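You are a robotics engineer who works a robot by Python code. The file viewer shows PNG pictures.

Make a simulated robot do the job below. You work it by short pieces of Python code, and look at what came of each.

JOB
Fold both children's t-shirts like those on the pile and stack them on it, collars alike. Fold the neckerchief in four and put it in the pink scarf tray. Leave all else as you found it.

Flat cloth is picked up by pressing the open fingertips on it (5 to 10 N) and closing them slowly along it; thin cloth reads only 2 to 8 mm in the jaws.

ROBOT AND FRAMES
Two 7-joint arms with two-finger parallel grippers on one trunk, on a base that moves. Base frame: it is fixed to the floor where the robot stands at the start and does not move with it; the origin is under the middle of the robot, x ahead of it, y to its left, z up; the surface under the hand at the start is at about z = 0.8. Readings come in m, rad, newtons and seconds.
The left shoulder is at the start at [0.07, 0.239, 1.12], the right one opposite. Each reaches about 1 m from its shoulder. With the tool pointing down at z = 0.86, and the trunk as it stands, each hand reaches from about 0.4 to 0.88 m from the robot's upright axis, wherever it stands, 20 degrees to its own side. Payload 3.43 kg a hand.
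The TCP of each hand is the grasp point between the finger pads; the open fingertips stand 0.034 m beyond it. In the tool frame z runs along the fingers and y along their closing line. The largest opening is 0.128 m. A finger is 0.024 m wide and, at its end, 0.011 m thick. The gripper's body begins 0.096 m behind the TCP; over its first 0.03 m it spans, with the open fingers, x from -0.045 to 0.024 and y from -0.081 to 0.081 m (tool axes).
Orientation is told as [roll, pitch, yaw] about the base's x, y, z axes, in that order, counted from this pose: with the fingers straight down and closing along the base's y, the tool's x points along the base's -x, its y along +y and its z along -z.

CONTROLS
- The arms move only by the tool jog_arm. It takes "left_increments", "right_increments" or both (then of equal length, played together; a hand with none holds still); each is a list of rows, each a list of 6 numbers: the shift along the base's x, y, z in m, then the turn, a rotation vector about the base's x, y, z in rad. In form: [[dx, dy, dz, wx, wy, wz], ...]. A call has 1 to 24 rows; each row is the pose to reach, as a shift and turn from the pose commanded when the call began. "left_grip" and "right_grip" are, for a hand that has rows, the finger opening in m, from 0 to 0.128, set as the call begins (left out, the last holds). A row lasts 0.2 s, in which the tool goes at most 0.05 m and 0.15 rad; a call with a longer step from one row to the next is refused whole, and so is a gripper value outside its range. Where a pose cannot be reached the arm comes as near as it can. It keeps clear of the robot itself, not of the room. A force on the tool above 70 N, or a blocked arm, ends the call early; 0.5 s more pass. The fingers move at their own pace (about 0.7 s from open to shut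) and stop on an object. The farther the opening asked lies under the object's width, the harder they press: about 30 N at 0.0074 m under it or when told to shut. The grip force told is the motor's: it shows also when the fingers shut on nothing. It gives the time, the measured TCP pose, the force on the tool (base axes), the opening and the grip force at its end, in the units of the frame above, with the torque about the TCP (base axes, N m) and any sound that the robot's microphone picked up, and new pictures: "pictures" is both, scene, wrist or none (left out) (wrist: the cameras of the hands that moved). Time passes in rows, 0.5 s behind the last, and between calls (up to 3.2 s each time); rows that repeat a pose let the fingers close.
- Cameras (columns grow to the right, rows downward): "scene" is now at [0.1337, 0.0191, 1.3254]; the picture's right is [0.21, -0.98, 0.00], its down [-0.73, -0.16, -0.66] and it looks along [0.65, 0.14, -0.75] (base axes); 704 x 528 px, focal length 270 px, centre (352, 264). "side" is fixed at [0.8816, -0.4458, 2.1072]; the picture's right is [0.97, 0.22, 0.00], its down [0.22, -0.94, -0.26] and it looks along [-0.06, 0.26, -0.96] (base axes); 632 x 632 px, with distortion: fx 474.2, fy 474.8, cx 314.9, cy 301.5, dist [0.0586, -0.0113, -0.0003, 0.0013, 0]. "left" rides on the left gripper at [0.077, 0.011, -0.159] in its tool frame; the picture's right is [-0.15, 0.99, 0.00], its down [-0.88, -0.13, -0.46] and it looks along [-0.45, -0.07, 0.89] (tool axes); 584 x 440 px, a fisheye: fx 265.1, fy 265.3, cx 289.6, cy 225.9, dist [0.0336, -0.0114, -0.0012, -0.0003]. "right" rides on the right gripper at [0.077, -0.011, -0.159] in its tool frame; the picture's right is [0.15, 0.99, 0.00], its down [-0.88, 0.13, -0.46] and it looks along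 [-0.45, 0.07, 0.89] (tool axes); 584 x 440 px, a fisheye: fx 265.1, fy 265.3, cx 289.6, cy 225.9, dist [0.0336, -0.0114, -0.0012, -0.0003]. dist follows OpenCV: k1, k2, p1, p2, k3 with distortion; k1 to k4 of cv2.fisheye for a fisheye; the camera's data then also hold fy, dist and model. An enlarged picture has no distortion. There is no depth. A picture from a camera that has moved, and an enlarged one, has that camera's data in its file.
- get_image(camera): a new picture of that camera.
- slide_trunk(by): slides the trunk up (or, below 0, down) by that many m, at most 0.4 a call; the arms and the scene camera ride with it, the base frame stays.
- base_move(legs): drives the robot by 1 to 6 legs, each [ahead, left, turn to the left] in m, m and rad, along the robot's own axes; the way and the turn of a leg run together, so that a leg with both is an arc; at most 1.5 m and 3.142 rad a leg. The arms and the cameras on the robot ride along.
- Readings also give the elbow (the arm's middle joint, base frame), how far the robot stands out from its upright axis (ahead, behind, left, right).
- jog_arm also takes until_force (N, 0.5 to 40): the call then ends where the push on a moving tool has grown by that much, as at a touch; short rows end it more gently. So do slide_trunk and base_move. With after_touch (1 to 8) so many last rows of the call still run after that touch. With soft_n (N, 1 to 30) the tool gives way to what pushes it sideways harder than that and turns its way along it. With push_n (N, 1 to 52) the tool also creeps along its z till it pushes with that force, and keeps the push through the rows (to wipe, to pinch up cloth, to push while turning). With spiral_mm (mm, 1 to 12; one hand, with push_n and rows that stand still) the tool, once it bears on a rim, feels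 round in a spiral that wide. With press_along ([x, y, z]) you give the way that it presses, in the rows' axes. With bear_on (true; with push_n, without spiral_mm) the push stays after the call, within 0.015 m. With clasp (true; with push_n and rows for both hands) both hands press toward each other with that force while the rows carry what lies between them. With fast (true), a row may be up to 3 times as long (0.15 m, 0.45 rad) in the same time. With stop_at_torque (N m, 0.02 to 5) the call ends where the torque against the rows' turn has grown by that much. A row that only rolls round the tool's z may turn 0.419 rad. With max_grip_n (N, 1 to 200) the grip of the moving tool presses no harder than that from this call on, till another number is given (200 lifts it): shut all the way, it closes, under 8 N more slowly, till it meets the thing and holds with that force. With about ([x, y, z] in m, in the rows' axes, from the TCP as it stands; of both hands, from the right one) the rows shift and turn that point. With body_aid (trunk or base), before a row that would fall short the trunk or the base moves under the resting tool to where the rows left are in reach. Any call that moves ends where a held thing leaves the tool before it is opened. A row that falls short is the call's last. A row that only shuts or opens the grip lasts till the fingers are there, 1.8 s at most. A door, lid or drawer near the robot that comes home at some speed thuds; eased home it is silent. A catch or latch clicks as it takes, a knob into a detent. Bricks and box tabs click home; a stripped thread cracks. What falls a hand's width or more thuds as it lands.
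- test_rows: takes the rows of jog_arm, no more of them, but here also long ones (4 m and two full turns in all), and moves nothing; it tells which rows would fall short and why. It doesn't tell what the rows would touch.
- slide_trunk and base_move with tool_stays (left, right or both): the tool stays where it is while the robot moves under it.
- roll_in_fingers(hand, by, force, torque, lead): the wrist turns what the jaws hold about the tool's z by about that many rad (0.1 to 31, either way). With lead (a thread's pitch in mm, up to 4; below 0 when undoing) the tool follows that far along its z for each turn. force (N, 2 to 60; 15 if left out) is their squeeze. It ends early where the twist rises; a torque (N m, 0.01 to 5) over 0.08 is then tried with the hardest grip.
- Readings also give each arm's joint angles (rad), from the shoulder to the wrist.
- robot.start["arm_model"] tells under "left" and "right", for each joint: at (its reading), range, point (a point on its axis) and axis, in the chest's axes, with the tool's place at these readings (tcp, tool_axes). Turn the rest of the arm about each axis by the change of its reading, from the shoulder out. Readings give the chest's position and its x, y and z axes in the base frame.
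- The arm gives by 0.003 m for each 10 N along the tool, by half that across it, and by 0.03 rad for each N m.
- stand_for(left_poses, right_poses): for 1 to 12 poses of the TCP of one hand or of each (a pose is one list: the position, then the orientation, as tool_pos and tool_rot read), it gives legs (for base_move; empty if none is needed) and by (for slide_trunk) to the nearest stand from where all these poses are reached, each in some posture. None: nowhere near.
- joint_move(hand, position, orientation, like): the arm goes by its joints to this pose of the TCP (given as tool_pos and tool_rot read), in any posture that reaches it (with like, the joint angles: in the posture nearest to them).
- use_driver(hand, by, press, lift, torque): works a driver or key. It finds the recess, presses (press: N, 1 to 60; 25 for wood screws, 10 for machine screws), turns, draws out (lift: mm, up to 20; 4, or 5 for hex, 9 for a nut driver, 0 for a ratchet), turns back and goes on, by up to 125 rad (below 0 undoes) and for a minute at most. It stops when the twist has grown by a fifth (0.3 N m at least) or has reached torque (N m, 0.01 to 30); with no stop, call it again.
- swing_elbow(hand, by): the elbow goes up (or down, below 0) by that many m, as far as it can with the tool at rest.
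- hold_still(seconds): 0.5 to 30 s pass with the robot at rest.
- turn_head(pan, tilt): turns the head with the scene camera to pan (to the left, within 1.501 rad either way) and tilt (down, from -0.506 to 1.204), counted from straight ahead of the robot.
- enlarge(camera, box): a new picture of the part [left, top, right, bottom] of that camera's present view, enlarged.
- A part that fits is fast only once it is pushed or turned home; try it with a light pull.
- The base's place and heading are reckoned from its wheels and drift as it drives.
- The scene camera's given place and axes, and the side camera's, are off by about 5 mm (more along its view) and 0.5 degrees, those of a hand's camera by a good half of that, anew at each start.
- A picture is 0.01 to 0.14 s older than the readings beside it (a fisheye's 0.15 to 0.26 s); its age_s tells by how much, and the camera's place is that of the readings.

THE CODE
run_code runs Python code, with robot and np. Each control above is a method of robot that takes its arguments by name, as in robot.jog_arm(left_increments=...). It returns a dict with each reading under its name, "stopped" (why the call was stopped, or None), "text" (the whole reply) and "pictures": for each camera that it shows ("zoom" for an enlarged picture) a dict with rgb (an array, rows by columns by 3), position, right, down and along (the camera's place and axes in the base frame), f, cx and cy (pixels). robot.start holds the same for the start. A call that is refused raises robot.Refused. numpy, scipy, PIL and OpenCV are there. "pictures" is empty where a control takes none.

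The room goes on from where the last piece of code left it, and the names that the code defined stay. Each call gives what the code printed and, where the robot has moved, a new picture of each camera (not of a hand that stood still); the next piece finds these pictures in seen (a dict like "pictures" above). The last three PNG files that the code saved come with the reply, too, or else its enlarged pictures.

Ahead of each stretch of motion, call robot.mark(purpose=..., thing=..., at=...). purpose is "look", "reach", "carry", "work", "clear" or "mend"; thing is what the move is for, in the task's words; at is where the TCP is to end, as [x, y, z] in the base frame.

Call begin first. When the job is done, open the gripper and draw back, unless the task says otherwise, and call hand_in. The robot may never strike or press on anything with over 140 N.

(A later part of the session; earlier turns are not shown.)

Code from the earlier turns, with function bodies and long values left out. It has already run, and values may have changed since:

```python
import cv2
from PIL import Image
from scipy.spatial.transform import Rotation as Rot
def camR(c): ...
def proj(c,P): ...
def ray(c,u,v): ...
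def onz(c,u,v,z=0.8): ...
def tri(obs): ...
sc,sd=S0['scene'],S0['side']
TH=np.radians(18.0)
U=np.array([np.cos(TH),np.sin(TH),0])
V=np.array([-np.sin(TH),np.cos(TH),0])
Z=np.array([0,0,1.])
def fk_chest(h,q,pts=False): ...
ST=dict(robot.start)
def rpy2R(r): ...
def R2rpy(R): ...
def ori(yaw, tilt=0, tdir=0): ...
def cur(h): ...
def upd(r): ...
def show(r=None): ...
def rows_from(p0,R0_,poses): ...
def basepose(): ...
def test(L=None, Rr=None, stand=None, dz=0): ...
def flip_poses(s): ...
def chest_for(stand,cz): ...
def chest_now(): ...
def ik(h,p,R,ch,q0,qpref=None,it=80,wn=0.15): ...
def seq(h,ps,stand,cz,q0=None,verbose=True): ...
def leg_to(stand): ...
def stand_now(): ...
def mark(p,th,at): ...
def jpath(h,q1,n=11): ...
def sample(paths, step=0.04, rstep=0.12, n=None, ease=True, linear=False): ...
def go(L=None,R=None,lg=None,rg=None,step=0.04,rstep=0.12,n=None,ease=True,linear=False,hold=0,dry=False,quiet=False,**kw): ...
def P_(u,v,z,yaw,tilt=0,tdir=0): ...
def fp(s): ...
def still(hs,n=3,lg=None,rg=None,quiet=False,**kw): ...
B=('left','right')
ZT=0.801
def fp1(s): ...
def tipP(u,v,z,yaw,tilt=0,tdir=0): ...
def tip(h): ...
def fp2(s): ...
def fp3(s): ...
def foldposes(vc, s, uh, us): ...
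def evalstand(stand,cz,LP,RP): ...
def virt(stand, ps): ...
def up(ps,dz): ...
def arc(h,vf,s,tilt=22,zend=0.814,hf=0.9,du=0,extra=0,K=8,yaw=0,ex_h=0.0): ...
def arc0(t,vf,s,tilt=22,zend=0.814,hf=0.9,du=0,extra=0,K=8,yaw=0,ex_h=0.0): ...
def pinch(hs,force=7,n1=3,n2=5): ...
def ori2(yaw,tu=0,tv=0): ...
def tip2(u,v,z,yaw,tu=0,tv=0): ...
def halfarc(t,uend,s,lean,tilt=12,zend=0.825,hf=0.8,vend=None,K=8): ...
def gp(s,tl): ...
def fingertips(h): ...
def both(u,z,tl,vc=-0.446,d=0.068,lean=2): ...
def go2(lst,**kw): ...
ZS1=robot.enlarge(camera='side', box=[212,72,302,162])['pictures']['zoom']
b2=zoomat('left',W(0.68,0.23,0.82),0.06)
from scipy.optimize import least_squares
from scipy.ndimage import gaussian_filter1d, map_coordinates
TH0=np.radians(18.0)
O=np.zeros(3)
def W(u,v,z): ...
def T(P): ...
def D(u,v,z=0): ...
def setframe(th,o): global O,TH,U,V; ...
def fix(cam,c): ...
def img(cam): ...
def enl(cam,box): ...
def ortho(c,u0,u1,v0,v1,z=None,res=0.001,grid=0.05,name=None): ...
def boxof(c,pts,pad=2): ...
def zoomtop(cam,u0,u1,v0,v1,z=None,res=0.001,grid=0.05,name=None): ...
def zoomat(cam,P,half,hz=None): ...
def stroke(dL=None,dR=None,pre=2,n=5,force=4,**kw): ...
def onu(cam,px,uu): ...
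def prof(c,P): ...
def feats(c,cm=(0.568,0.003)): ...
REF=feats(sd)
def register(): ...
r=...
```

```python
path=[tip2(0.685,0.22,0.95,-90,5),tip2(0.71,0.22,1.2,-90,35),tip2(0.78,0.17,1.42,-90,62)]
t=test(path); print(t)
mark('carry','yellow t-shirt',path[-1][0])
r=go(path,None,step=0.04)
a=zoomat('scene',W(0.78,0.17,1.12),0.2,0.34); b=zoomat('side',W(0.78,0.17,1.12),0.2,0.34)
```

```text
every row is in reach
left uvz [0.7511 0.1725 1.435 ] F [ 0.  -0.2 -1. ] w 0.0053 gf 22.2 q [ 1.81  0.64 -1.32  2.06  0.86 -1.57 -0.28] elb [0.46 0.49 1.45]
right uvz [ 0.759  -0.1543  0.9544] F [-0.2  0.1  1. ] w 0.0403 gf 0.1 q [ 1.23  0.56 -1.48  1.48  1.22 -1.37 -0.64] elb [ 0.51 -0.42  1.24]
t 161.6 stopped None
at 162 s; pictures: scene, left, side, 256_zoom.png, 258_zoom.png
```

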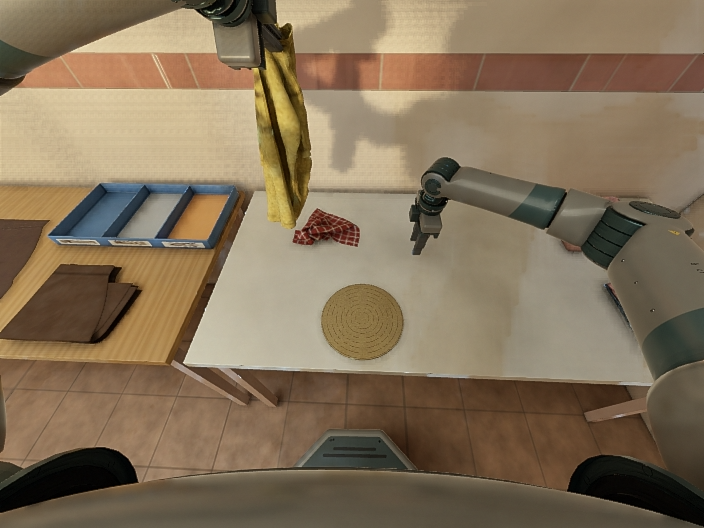

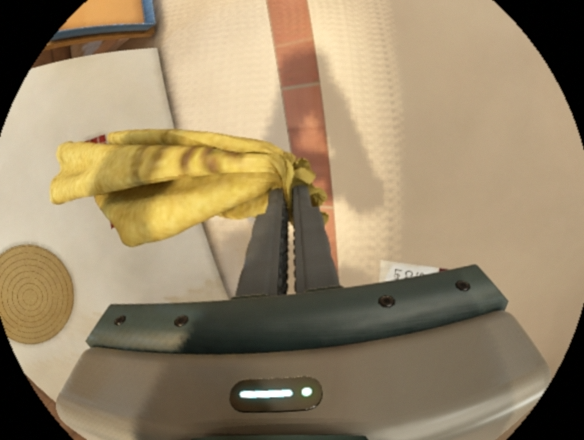

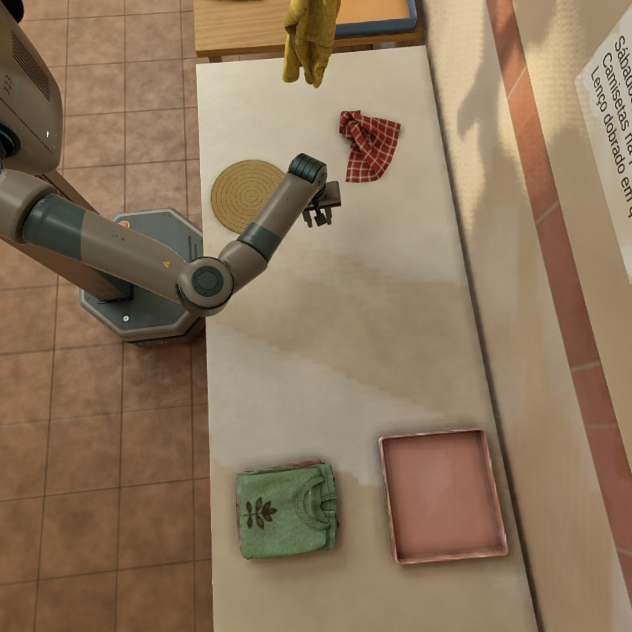

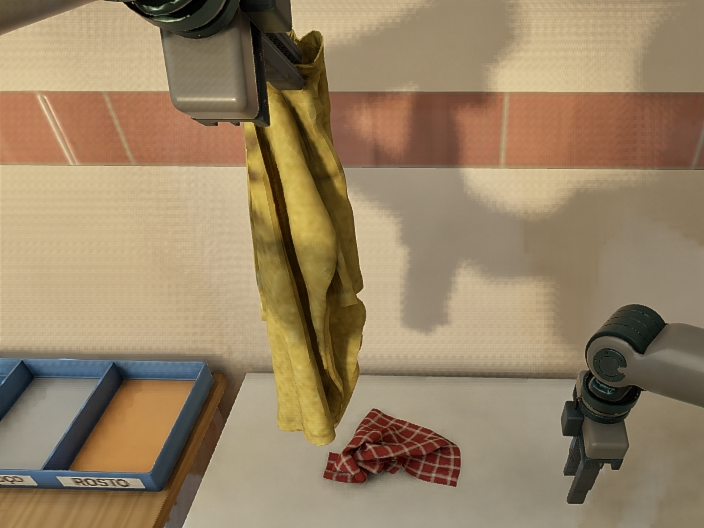

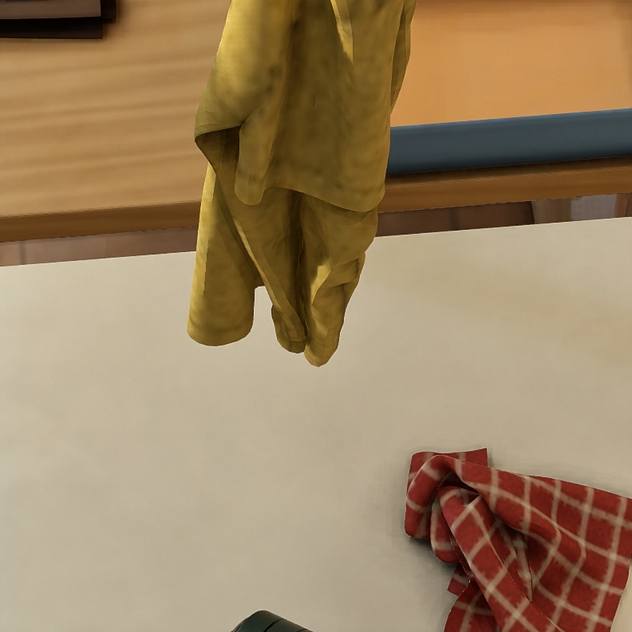

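```python
mark('carry','yellow t-shirt',W(0.80,-0.25,1.435))
r=upd(robot.base_move(legs=[leg_to((0.12,-0.41,0))])); show(r); print(stand_now())
register()
t=tip('left'); print(t)
a=zoomat('scene',W(t[0],t[1],1.18),0.12,0.27); b=zoomat('side',W(t[0],t[1],1.18),0.12,0.27); c=enl('left',[30,90,350,290])
```

```text
left uvz [ 0.8071 -0.2725  1.4354] F [ 0.5 -0.2  0.2] w 0.0053 gf 22.7 q [ 1.81  0.64 -1.32  2.06  0.86 -1.57 -0.27] elb [0.53 0.06 1.45]
right uvz [ 0.8008 -0.5996  0.9532] F [ 0.1 -0.5 -0.2] w 0.0403 gf 0.0 q [ 1.23  0.56 -1.48  1.48  1.22 -1.37 -0.64] elb [ 0.54 -0.85  1.24]
t 165.0 stopped None
(np.float64(0.1175), np.float64(-0.4104), np.float64(-0.13))
fit (array([ 0.4116, -0.0018]), 61, array([0.5693, 0.0025]), 62) dTH -2.08 O [0.013  0.0168 0.    ] stand (np.float64(0.1152), np.float64(-0.4087), np.float64(-0.1))
[ 0.8347 -0.272   1.4195]
at 167 s; pictures: scene, right, left, side, 265_zoom.png, 267_zoom.png, 268_zoom.png
```

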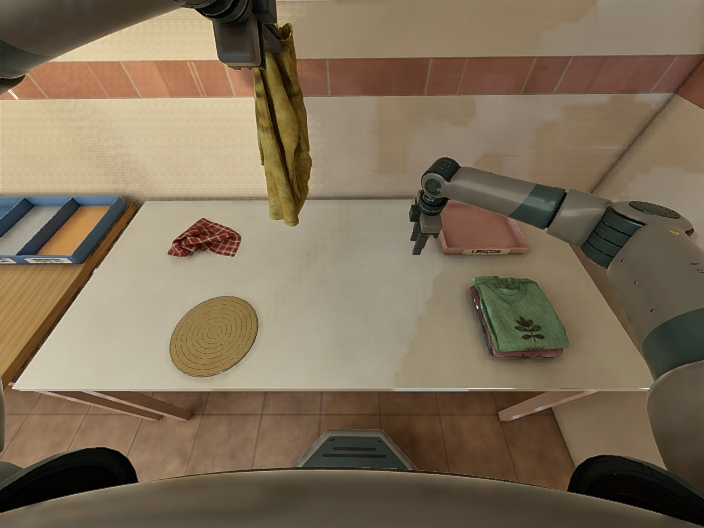

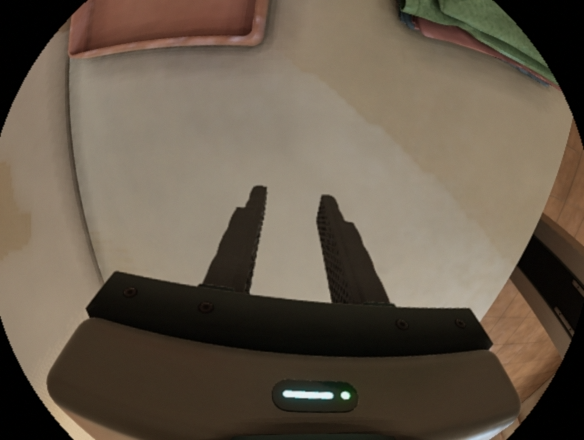

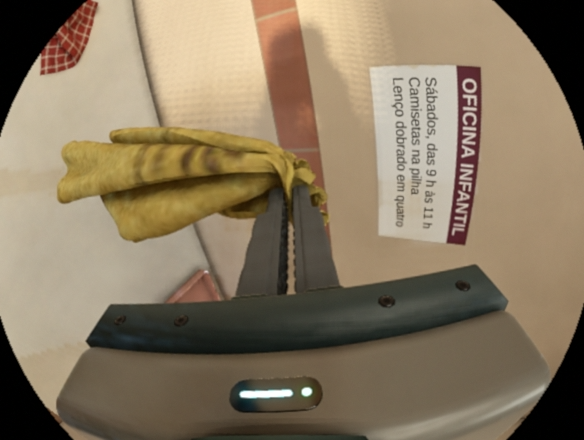

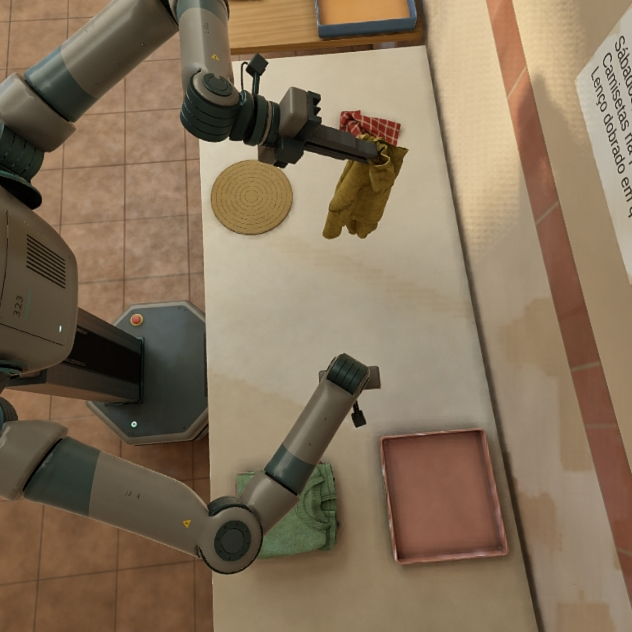

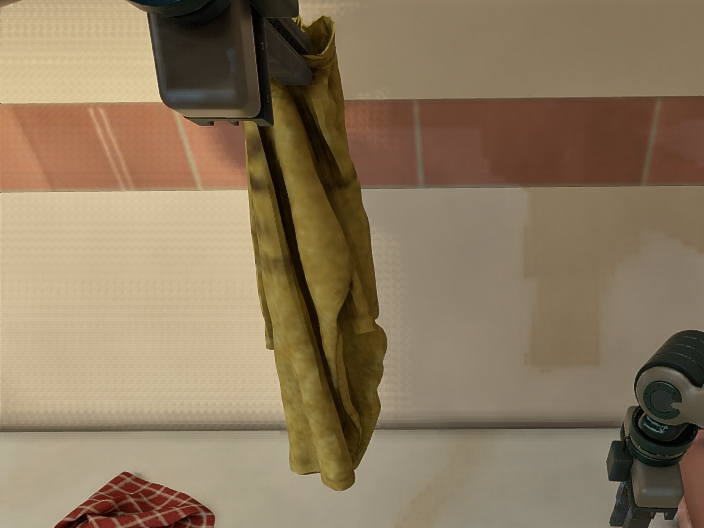

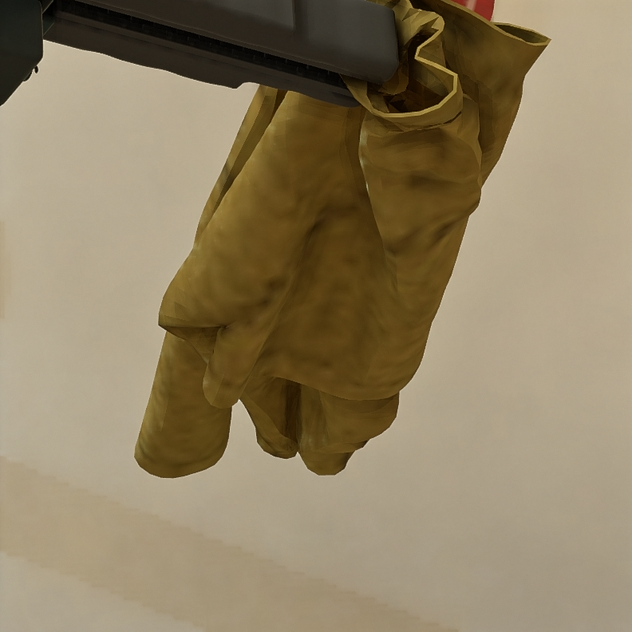

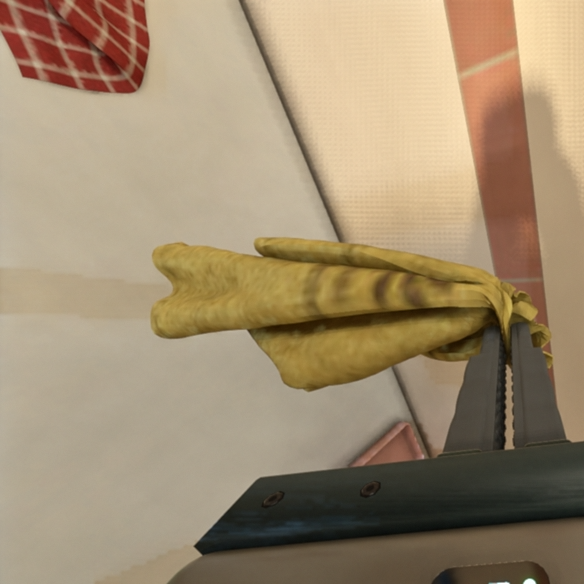

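```python
def aim(u,v,z,az,el,roll=0):
    # fingertips at (u,v,z); fingers point to azimuth az (0=+u, 90=+v), el below horizontal; roll 0: closing level, camera underneath
    R=Rot.from_euler('z',np.radians(az)).as_matrix()@ori(0,90-el,0)@Rot.from_euler('z',np.radians(roll)).as_matrix()
    return (W(u,v,z)-0.034*R[:,2],R)
path=[aim(0.76,-0.45,1.17,55,25)]
t=test(None,path); print(t)
mark('reach','yellow t-shirt',path[-1][0])
r=go(None,path,rg=0.06,rstep=0.14)
t=tip('left'); a=zoomat('right',W(t[0],t[1],1.15),0.11,0.24)
```

```text
every row is in reach
left uvz [ 0.8031 -0.27    1.4349] F [-0.5  1.  -1. ] w 0.0053 gf 23.1 q [ 1.81  0.64 -1.32  2.06  0.86 -1.57 -0.28] elb [0.53 0.06 1.45]
right uvz [ 0.7426 -0.4716  1.1836] F [1. 0. 0.] w 0.0602 gf 0.0 q [ 0.96  0.78 -0.98  2.12  1.   -0.78  0.28] elb [ 0.46 -0.93  1.19]
t 171.2 stopped None
at 171 s; pictures: scene, right, side, 273_zoom.png
```

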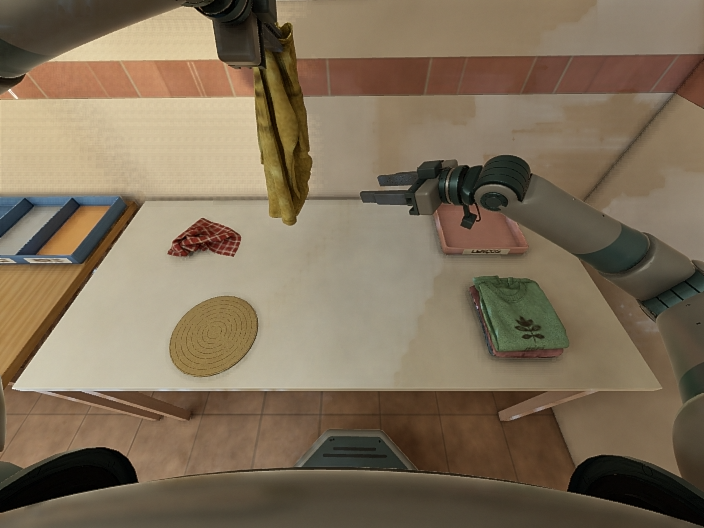

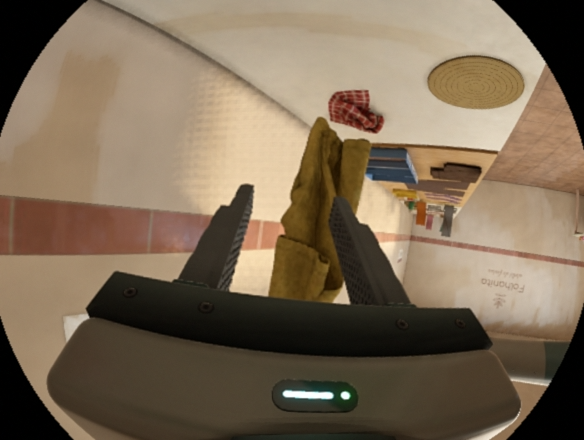

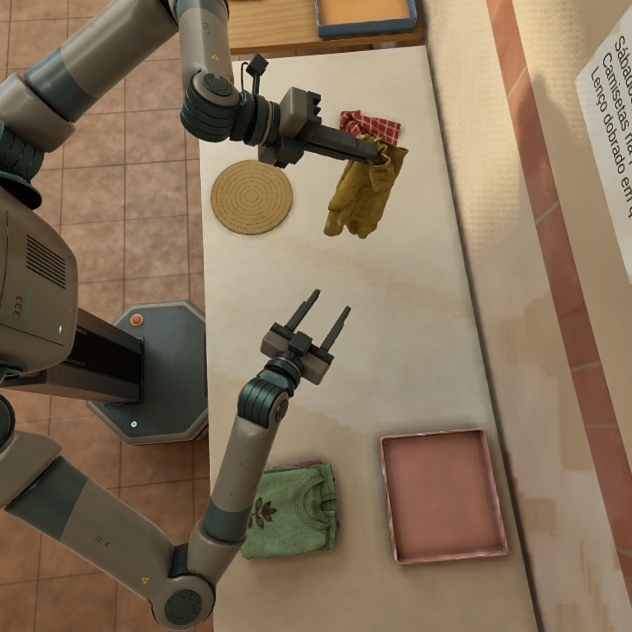

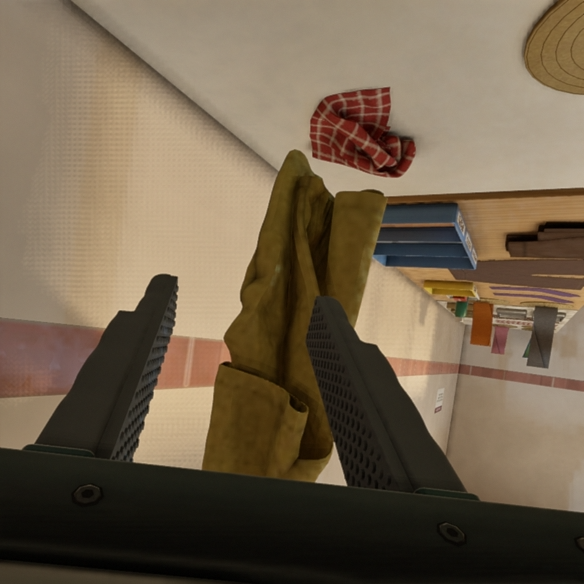

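```python
def save_up(c,name,flip=False,gain=1.0):
    im=np.clip(c['rgb'].astype(float)*gain,0,255).astype(np.uint8)
    Image.fromarray(im[::-1,::-1] if flip else im).save(name)
Pc=W(0.84,-0.29,1.22)
a=zoomat('right',Pc,0.08,0.13); b=zoomat('side',Pc,0.08,0.2); c=zoomat('scene',Pc,0.08,0.14)
save_up(a,'a.png',gain=1.8); save_up(b,'b.png',gain=1.4); save_up(c,'c.png',gain=1.4)
```

```text
at 171 s; pictures: a.png, b.png, c.png
```

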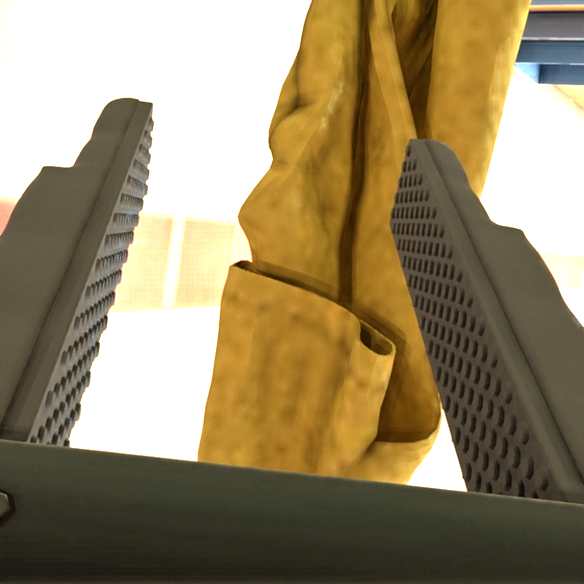

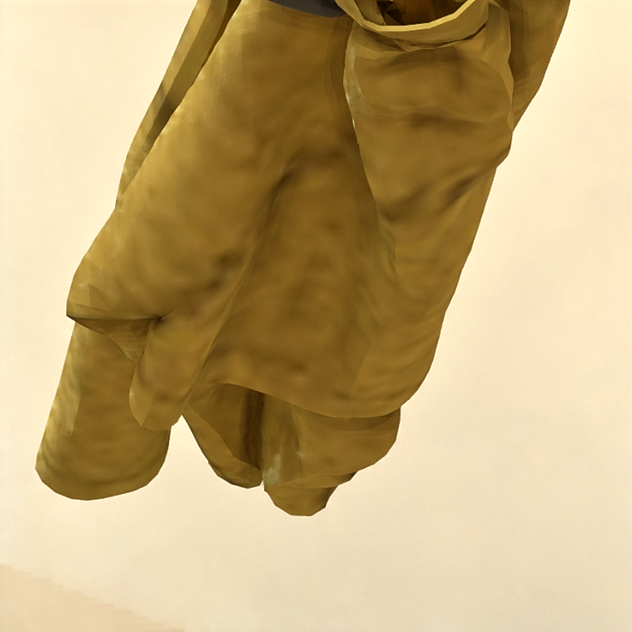

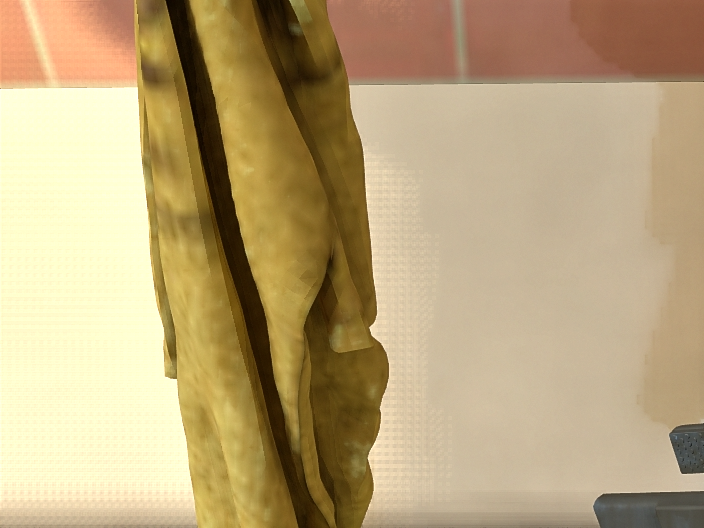

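```python
def tt(*obs):
    P,res=tri(obs); return T(P).round(4),res
print('S2',tt((a,236,263),(b,412,398),(c,374,326)))
print('S1',tt((a,386,356),(b,150,430),(c,345,353)))
print('mid cuff',tt((a,330,300),(b,230,385)))
print('armpit fold',tt((a,436,436),(b,68,314),(c,300,320)))
print('body bulge',tt((a,241,213),(c,387,370),(b,397,440)))
print('hem far',tt((b,300,515),(fix('right',seen['right']),321,119)))
for h in B: print(h,[T(f).round(4) for f in fingertips(h)])
print([proj(c,f).round(0) for f in fingertips('right')],[proj(img('side'),f).round(0) for f in fingertips('right')])
```

```text
S2 (array([ 0.865 , -0.295 ,  1.2053]), array([0.0044, 0.0046, 0.007 ]))
S1 (array([ 0.7829, -0.3007,  1.2328]), array([0.0033, 0.0073, 0.0063]))
mid cuff (array([ 0.8139, -0.29  ,  1.2188]), array([0.0016, 0.0016]))
armpit fold (array([ 0.7613, -0.2825,  1.2644]), array([0.0027, 0.002 , 0.0033]))
body bulge (array([ 0.8628, -0.2988,  1.181 ]), array([0.0051, 0.0086, 0.0053]))
hem far (array([ 0.8544, -0.2441,  1.0085]), array([0.0053, 0.0053]))
left [array([ 0.8369, -0.2716,  1.4262]), array([ 0.8293, -0.2713,  1.4118])]
right [array([ 0.7313, -0.4259,  1.1692]), array([ 0.7894, -0.467 ,  1.1693])]
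[array([608., 520.]), array([681., 451.])] [array([318., 294.]), array([348., 311.])]
at 171 s; pictures: none, as the robot has not moved
```

```python
pL,RL=cur('left')
def rotz(R,deg): return Rot.from_euler('z',np.radians(deg)).as_matrix()@R
def attip(u,v,z,R): return (W(u,v,z)-0.034*R[:,2],R)
LP=[attip(0.70,-0.32,1.40,rotz(RL,-85))]; RP=[aim(0.68,-0.50,1.25,88,5)]
t=test(LP,RP); print(t)
if t.startswith('every'):
    mark('reach','yellow t-shirt',RP[-1][0])
    r=go(LP,RP,rstep=0.1,rg=0.04)
    Pc=W(0.70,-0.34,1.26)
    a=zoomat('right',Pc,0.08,0.13); b=zoomat('side',Pc,0.08,0.2); c=zoomat('scene',Pc,0.09,0.16)
    save_up(a,'a.png',gain=1.6); save_up(b,'b.png',gain=1.3); save_up(c,'c.png',gain=1.2)
```

```text
every row is in reach
left uvz [ 0.6976 -0.2881  1.416 ] F [0.2 0.2 0.2] w 0.0052 gf 22.1 q [ 1.5   0.85 -0.99  1.78  2.21 -1.16 -2.13] elb [0.49 0.13 1.35]
right uvz [ 0.6793 -0.5363  1.2539] F [-0.8  0.6  0.5] w 0.0403 gf 0.1 q [ 0.79  0.87 -0.68  1.88  2.32 -0.91 -1.04] elb [ 0.41 -0.96  1.17]
t 175.6 stopped None
at 176 s; pictures: scene, right, left, side, a.png, b.png, c.png
```

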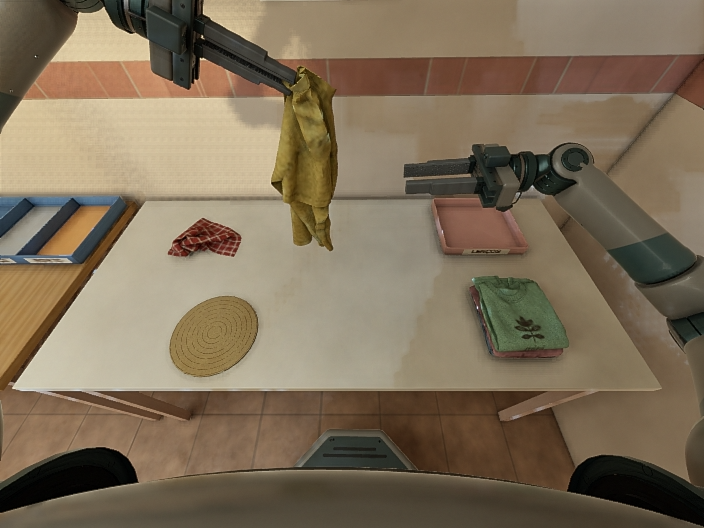

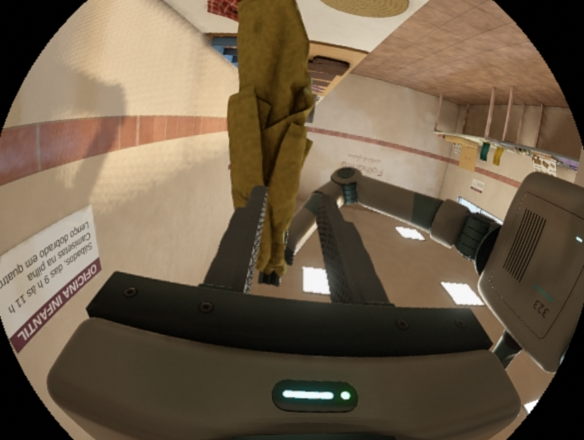

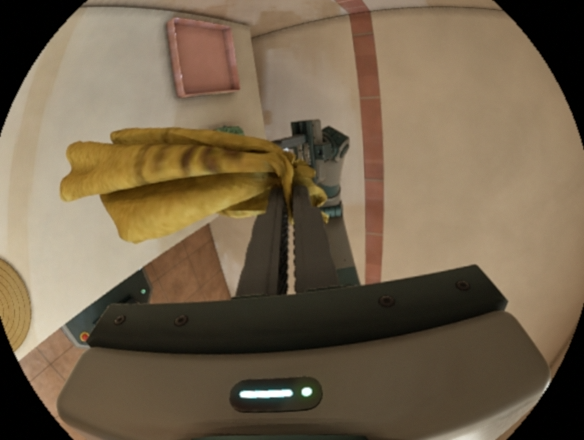

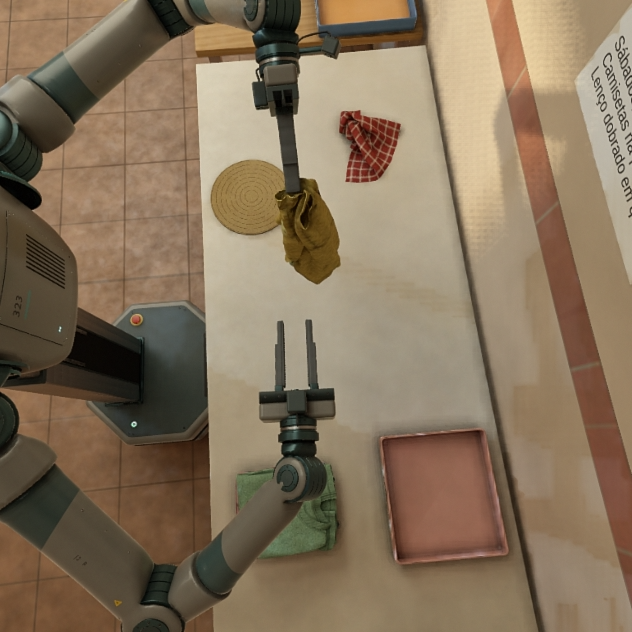

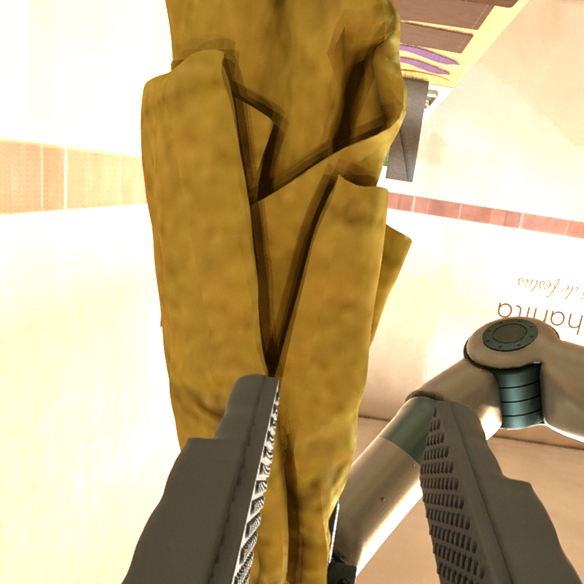

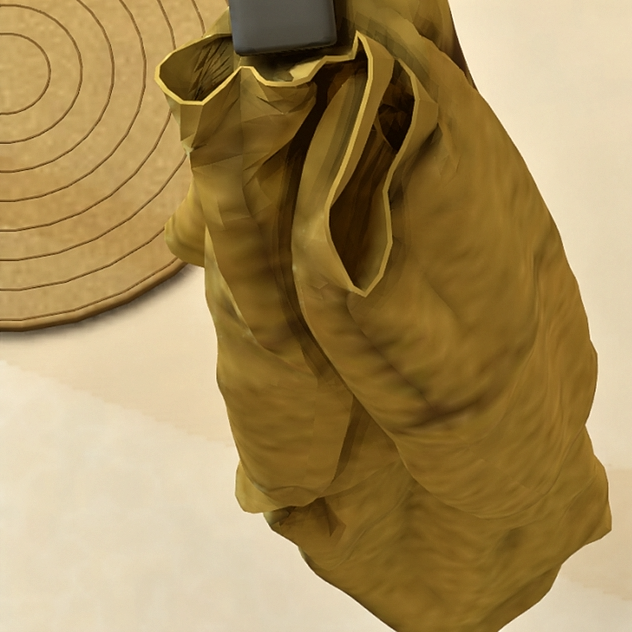

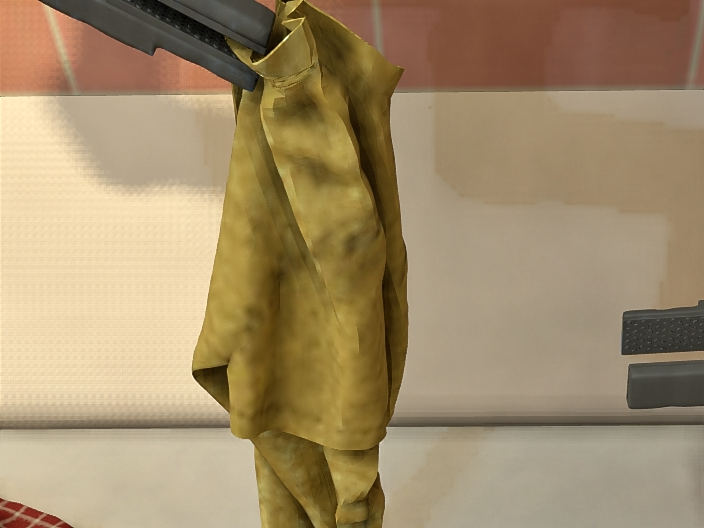

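```python
def onv(cam,px,vv):
    d=ray(cam,*px); t=(vv-T(cam['position'])[1])/(d@V); return T(cam['position']+t*d).round(4)
print('cuff inner',tt((a,338,176),(b,333,492),(c,386,437)))
print('cuff outer',tt((a,386,190),(b,243,510),(c,345,450)))
print('far collar tip',tt((b,362,293),(c,403,68)))
for px in[(386,400),(386,330),(386,260),(372,200)]: print('edge',onu(c,px,0.69))
for px in[(338,176),(312,260),(290,330),(277,372),(386,190),(375,290),(365,380),(352,470),(252,205),(262,340)]: print(px,onv(a,px,-0.352))
```

```text
cuff inner (array([ 0.6974, -0.355 ,  1.1862]), array([0.0026, 0.0043, 0.0038]))
cuff outer (array([ 0.6738, -0.3442,  1.1888]), array([0.0019, 0.0123, 0.0118]))
far collar tip (array([ 0.7123, -0.3777,  1.3912]), array([0.0007, 0.0007]))
edge [ 0.69   -0.3593  1.2172]
edge [ 0.69   -0.3623  1.2661]
edge [ 0.69   -0.3649  1.3084]
edge [ 0.69   -0.3599  1.3403]
(338, 176) [ 0.6956 -0.352   1.1881]
(312, 260) [ 0.702  -0.352   1.2236]
(290, 330) [ 0.7079 -0.352   1.2555]
(277, 372) [ 0.7116 -0.352   1.2756]
(386, 190) [ 0.6746 -0.352   1.1906]
(375, 290) [ 0.6725 -0.352   1.2322]
(365, 380) [ 0.6706 -0.352   1.2732]
(352, 470) [ 0.6698 -0.352   1.3183]
(252, 205) [ 0.7305 -0.352   1.2049]
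(262, 340) [ 0.7201 -0.352   1.2619]
at 176 s; pictures: none, as the robot has not moved
```

```python
RP=[aim(0.687,-0.40,1.248,90,5),aim(0.688,-0.328,1.245,90,5)]
mark('reach','yellow t-shirt',RP[-1][0])
r=go(None,RP,rg=0.044,step=0.025,quiet=True)
r=still(('right',),7,rg=0.0,max_grip_n=28)
Pc=W(0.70,-0.34,1.26)
a=enl('right',[200,90,400,300]); b=zoomat('side',Pc,0.08,0.2); c=zoomat('scene',Pc,0.09,0.16)
save_up(a,'a.png',gain=1.6); save_up(b,'b.png',gain=1.3); save_up(c,'c.png',gain=1.2)
```

```text
left uvz [ 0.6971 -0.2883  1.4158] F [ 0.6  0.2 -0.2] w 0.0052 gf 22.3 q [ 1.5   0.85 -0.99  1.78  2.21 -1.16 -2.13] elb [0.49 0.13 1.36]
right uvz [ 0.6868 -0.3628  1.2509] F [ 0.2  0.1 -0.5] w 0.0024 gf 29.5 q [ 0.96  0.58 -0.94  1.87  2.03 -0.69 -0.82] elb [ 0.5  -0.86  1.16]
t 180.4 stopped None
at 181 s; pictures: scene, right, side, a.png, b.png, c.png
```

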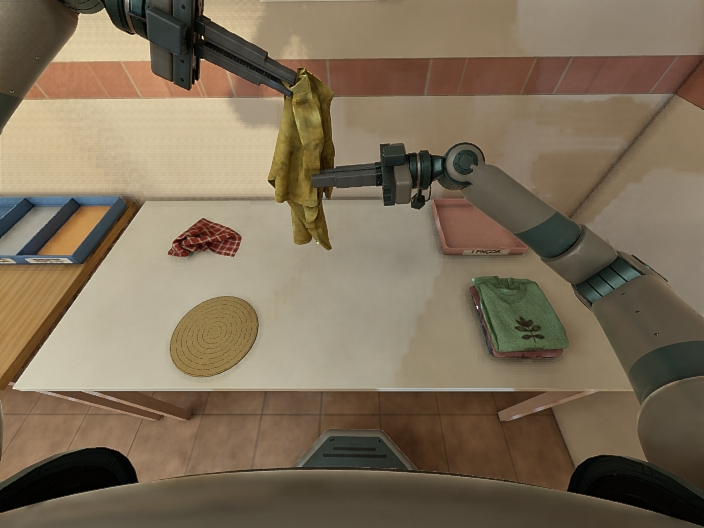

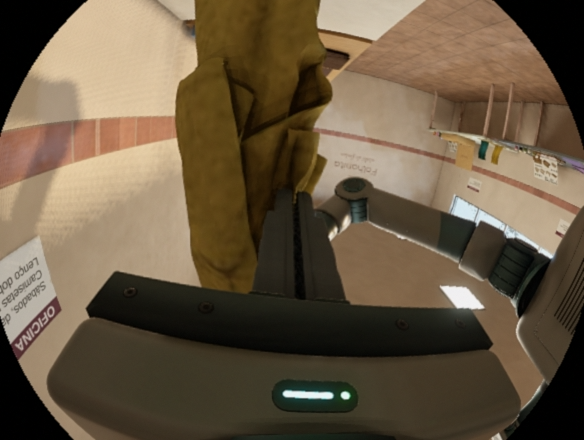

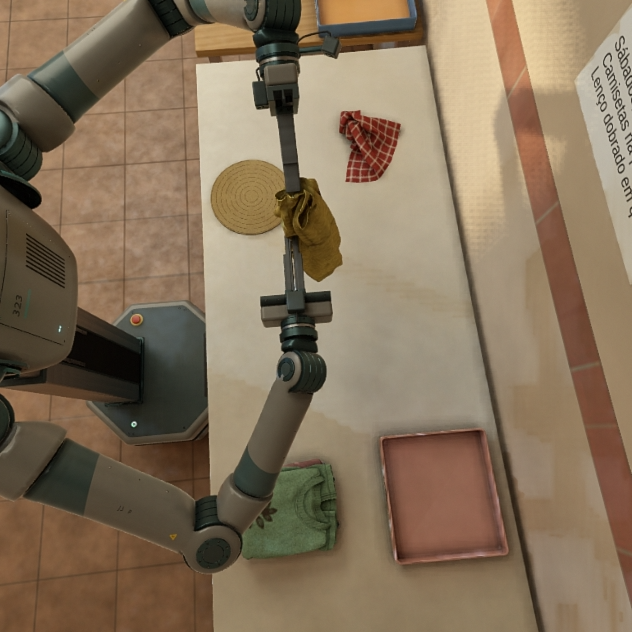

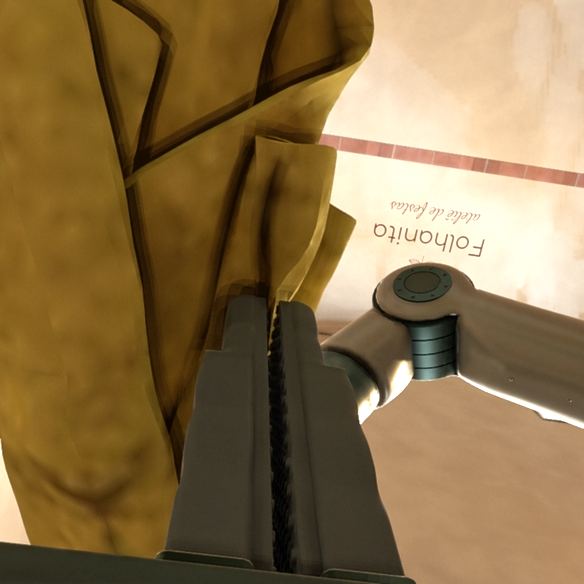

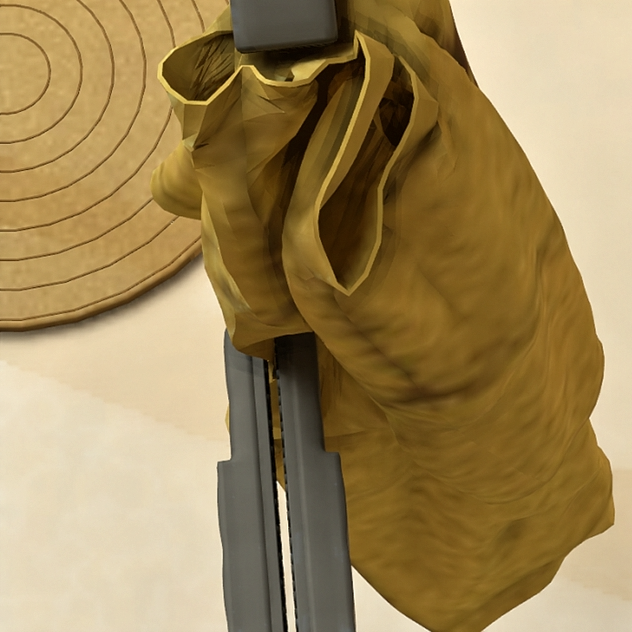

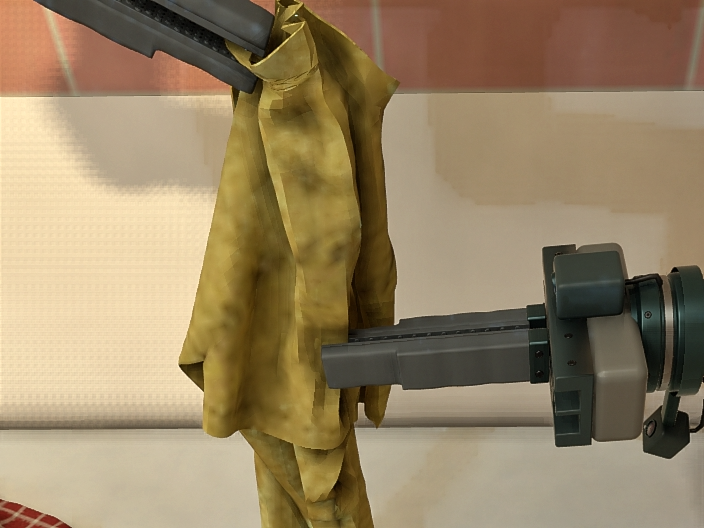

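```python
LP=[attip(0.72,-0.30,1.39,rotz(RL,-55)),attip(0.76,-0.29,1.38,rotz(RL,-20))]
RP=[tip2(0.70,-0.39,1.29,90,15,62),tip2(0.75,-0.445,1.37,90,45,40)]
t=test(LP,RP); print(t)
if t.startswith('every'):
    mark('work','yellow t-shirt',RP[-1][0])
    r=go(LP,RP,rstep=0.1)
    Pc=W(0.77,-0.35,1.2)
    a=enl('left',[30,60,380,330]); b=zoomat('side',Pc,0.13,0.22); c=zoomat('scene',Pc,0.15,0.25)
    save_up(a,'a.png',gain=1.2); save_up(b,'b.png',gain=1.3); save_up(c,'c.png',gain=1.2)
```

```text
every row is in reach
left uvz [ 0.7339 -0.2803  1.3962] F [ 0.5 -2.3  0.4] w 0.0052 gf 21.8 q [ 1.71  0.82 -1.25  2.29  0.94 -1.33 -0.42] elb [0.49 0.12 1.42]
right uvz [ 0.7336 -0.4698  1.3865] F [ 0.7  2.9 -0.1] w 0.0024 gf 29.7 q [ 1.6   0.75 -1.13  2.09  1.33 -1.08 -0.45] elb [ 0.51 -0.92  1.38]
t 184.1 stopped None
at 185 s; pictures: scene, right, left, side, a.png, b.png, c.png
```

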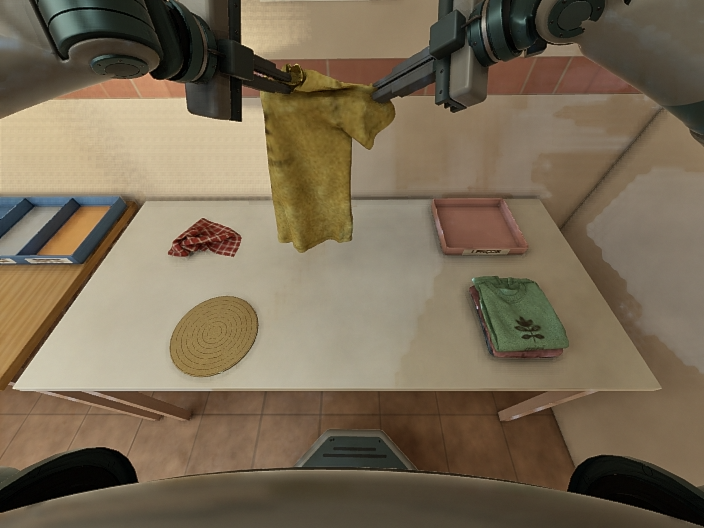

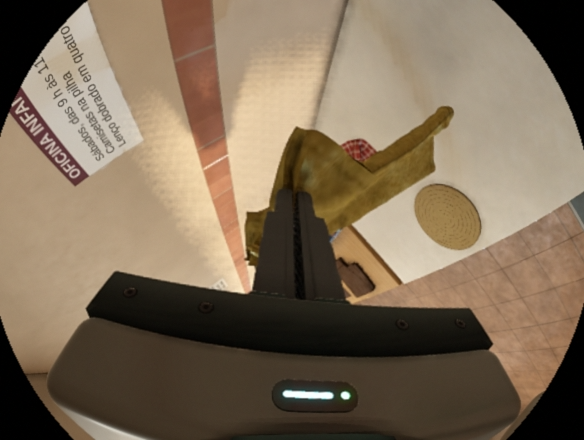

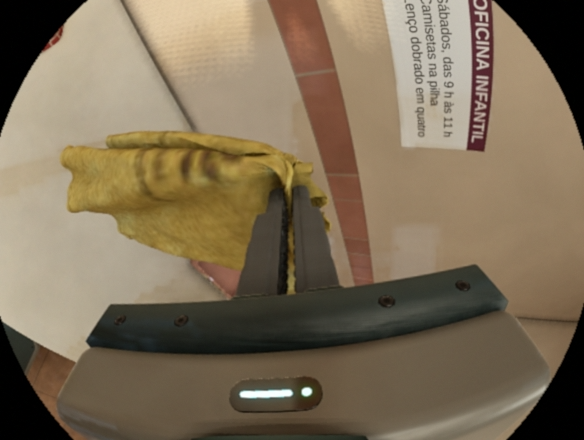

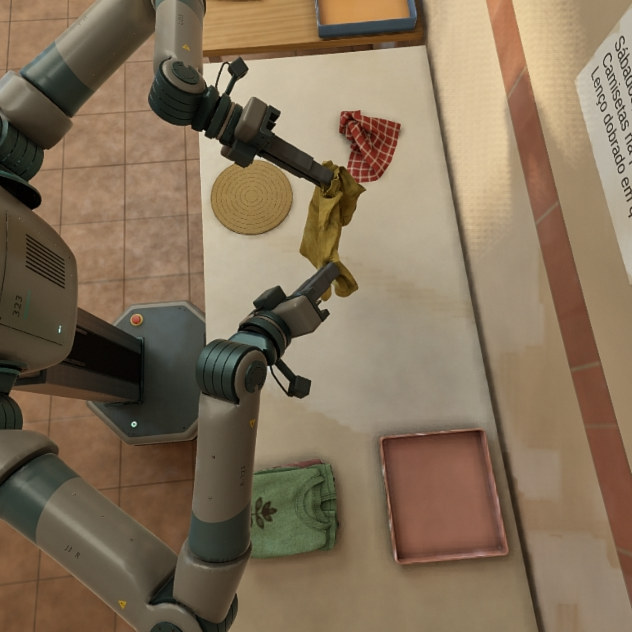

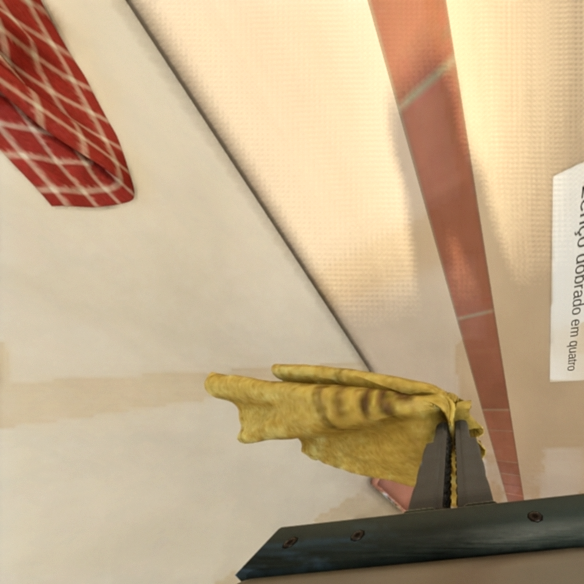

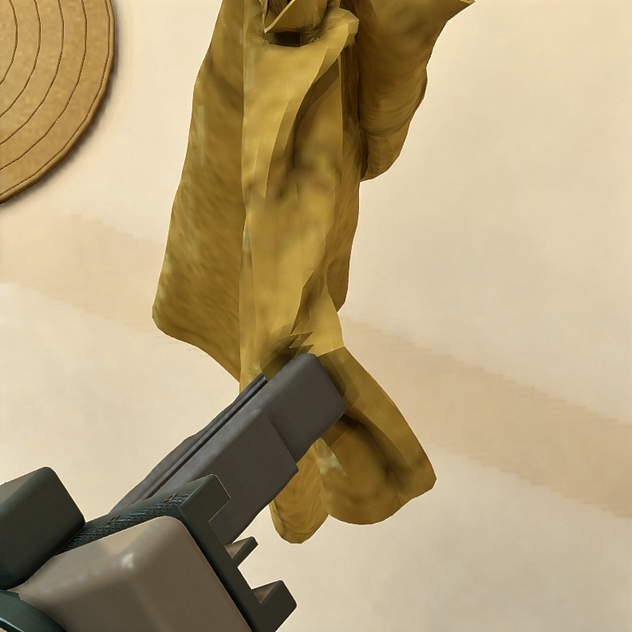

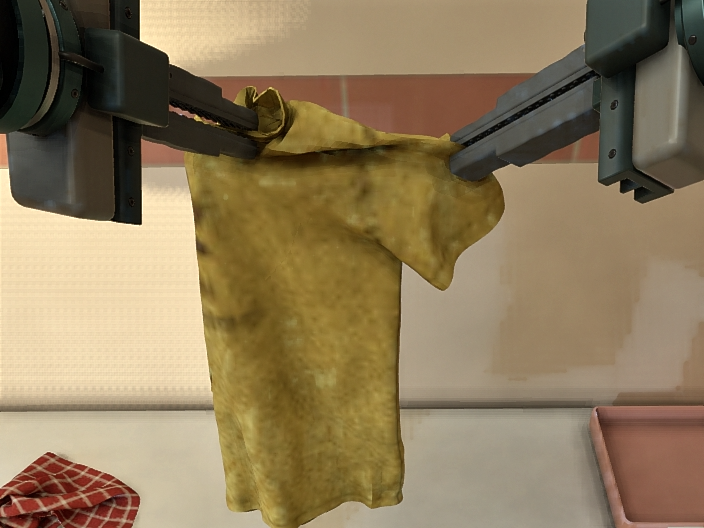

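```python
LP=[attip(0.735,-0.27,1.37,rotz(RL,-22)),aim(0.72,-0.22,1.2,-80,10)]
RP=[tip2(0.755,-0.44,1.385,90,45,38),tip2(0.76,-0.43,1.46,90,50,38)]
t=test(LP,RP); print(t)
if t.startswith('every'):
    mark('clear','yellow t-shirt',LP[-1][0])
    r=go(LP,RP,lg=0.045,rstep=0.12)
    Pc=W(0.77,-0.41,1.16)
    a=zoomat('left',Pc,0.12,0.2); b=zoomat('side',Pc,0.12,0.22); c=zoomat('scene',Pc,0.13,0.3)
    save_up(a,'a.png',gain=1.2); save_up(b,'b.png',gain=1.3); save_up(c,'c.png',gain=1.2)
```

```text
every row is in reach
left uvz [ 0.7149 -0.1887  1.2073] F [ 1.2  0.  -0.6] w 0.045 gf 0.0 q [ 0.94  1.09 -1.    1.75  2.6  -0.85 -1.36] elb [0.38 0.2  1.24]
right uvz [ 0.7397 -0.4487  1.4772] F [-0.7  0.7 -0.6] w 0.0024 gf 30.2 q [ 1.75  0.65 -1.09  1.99  1.36 -1.18 -0.46] elb [ 0.53 -0.89  1.44]
t 190.7 stopped None
at 191 s; pictures: scene, right, left, side, a.png, b.png, c.png
```

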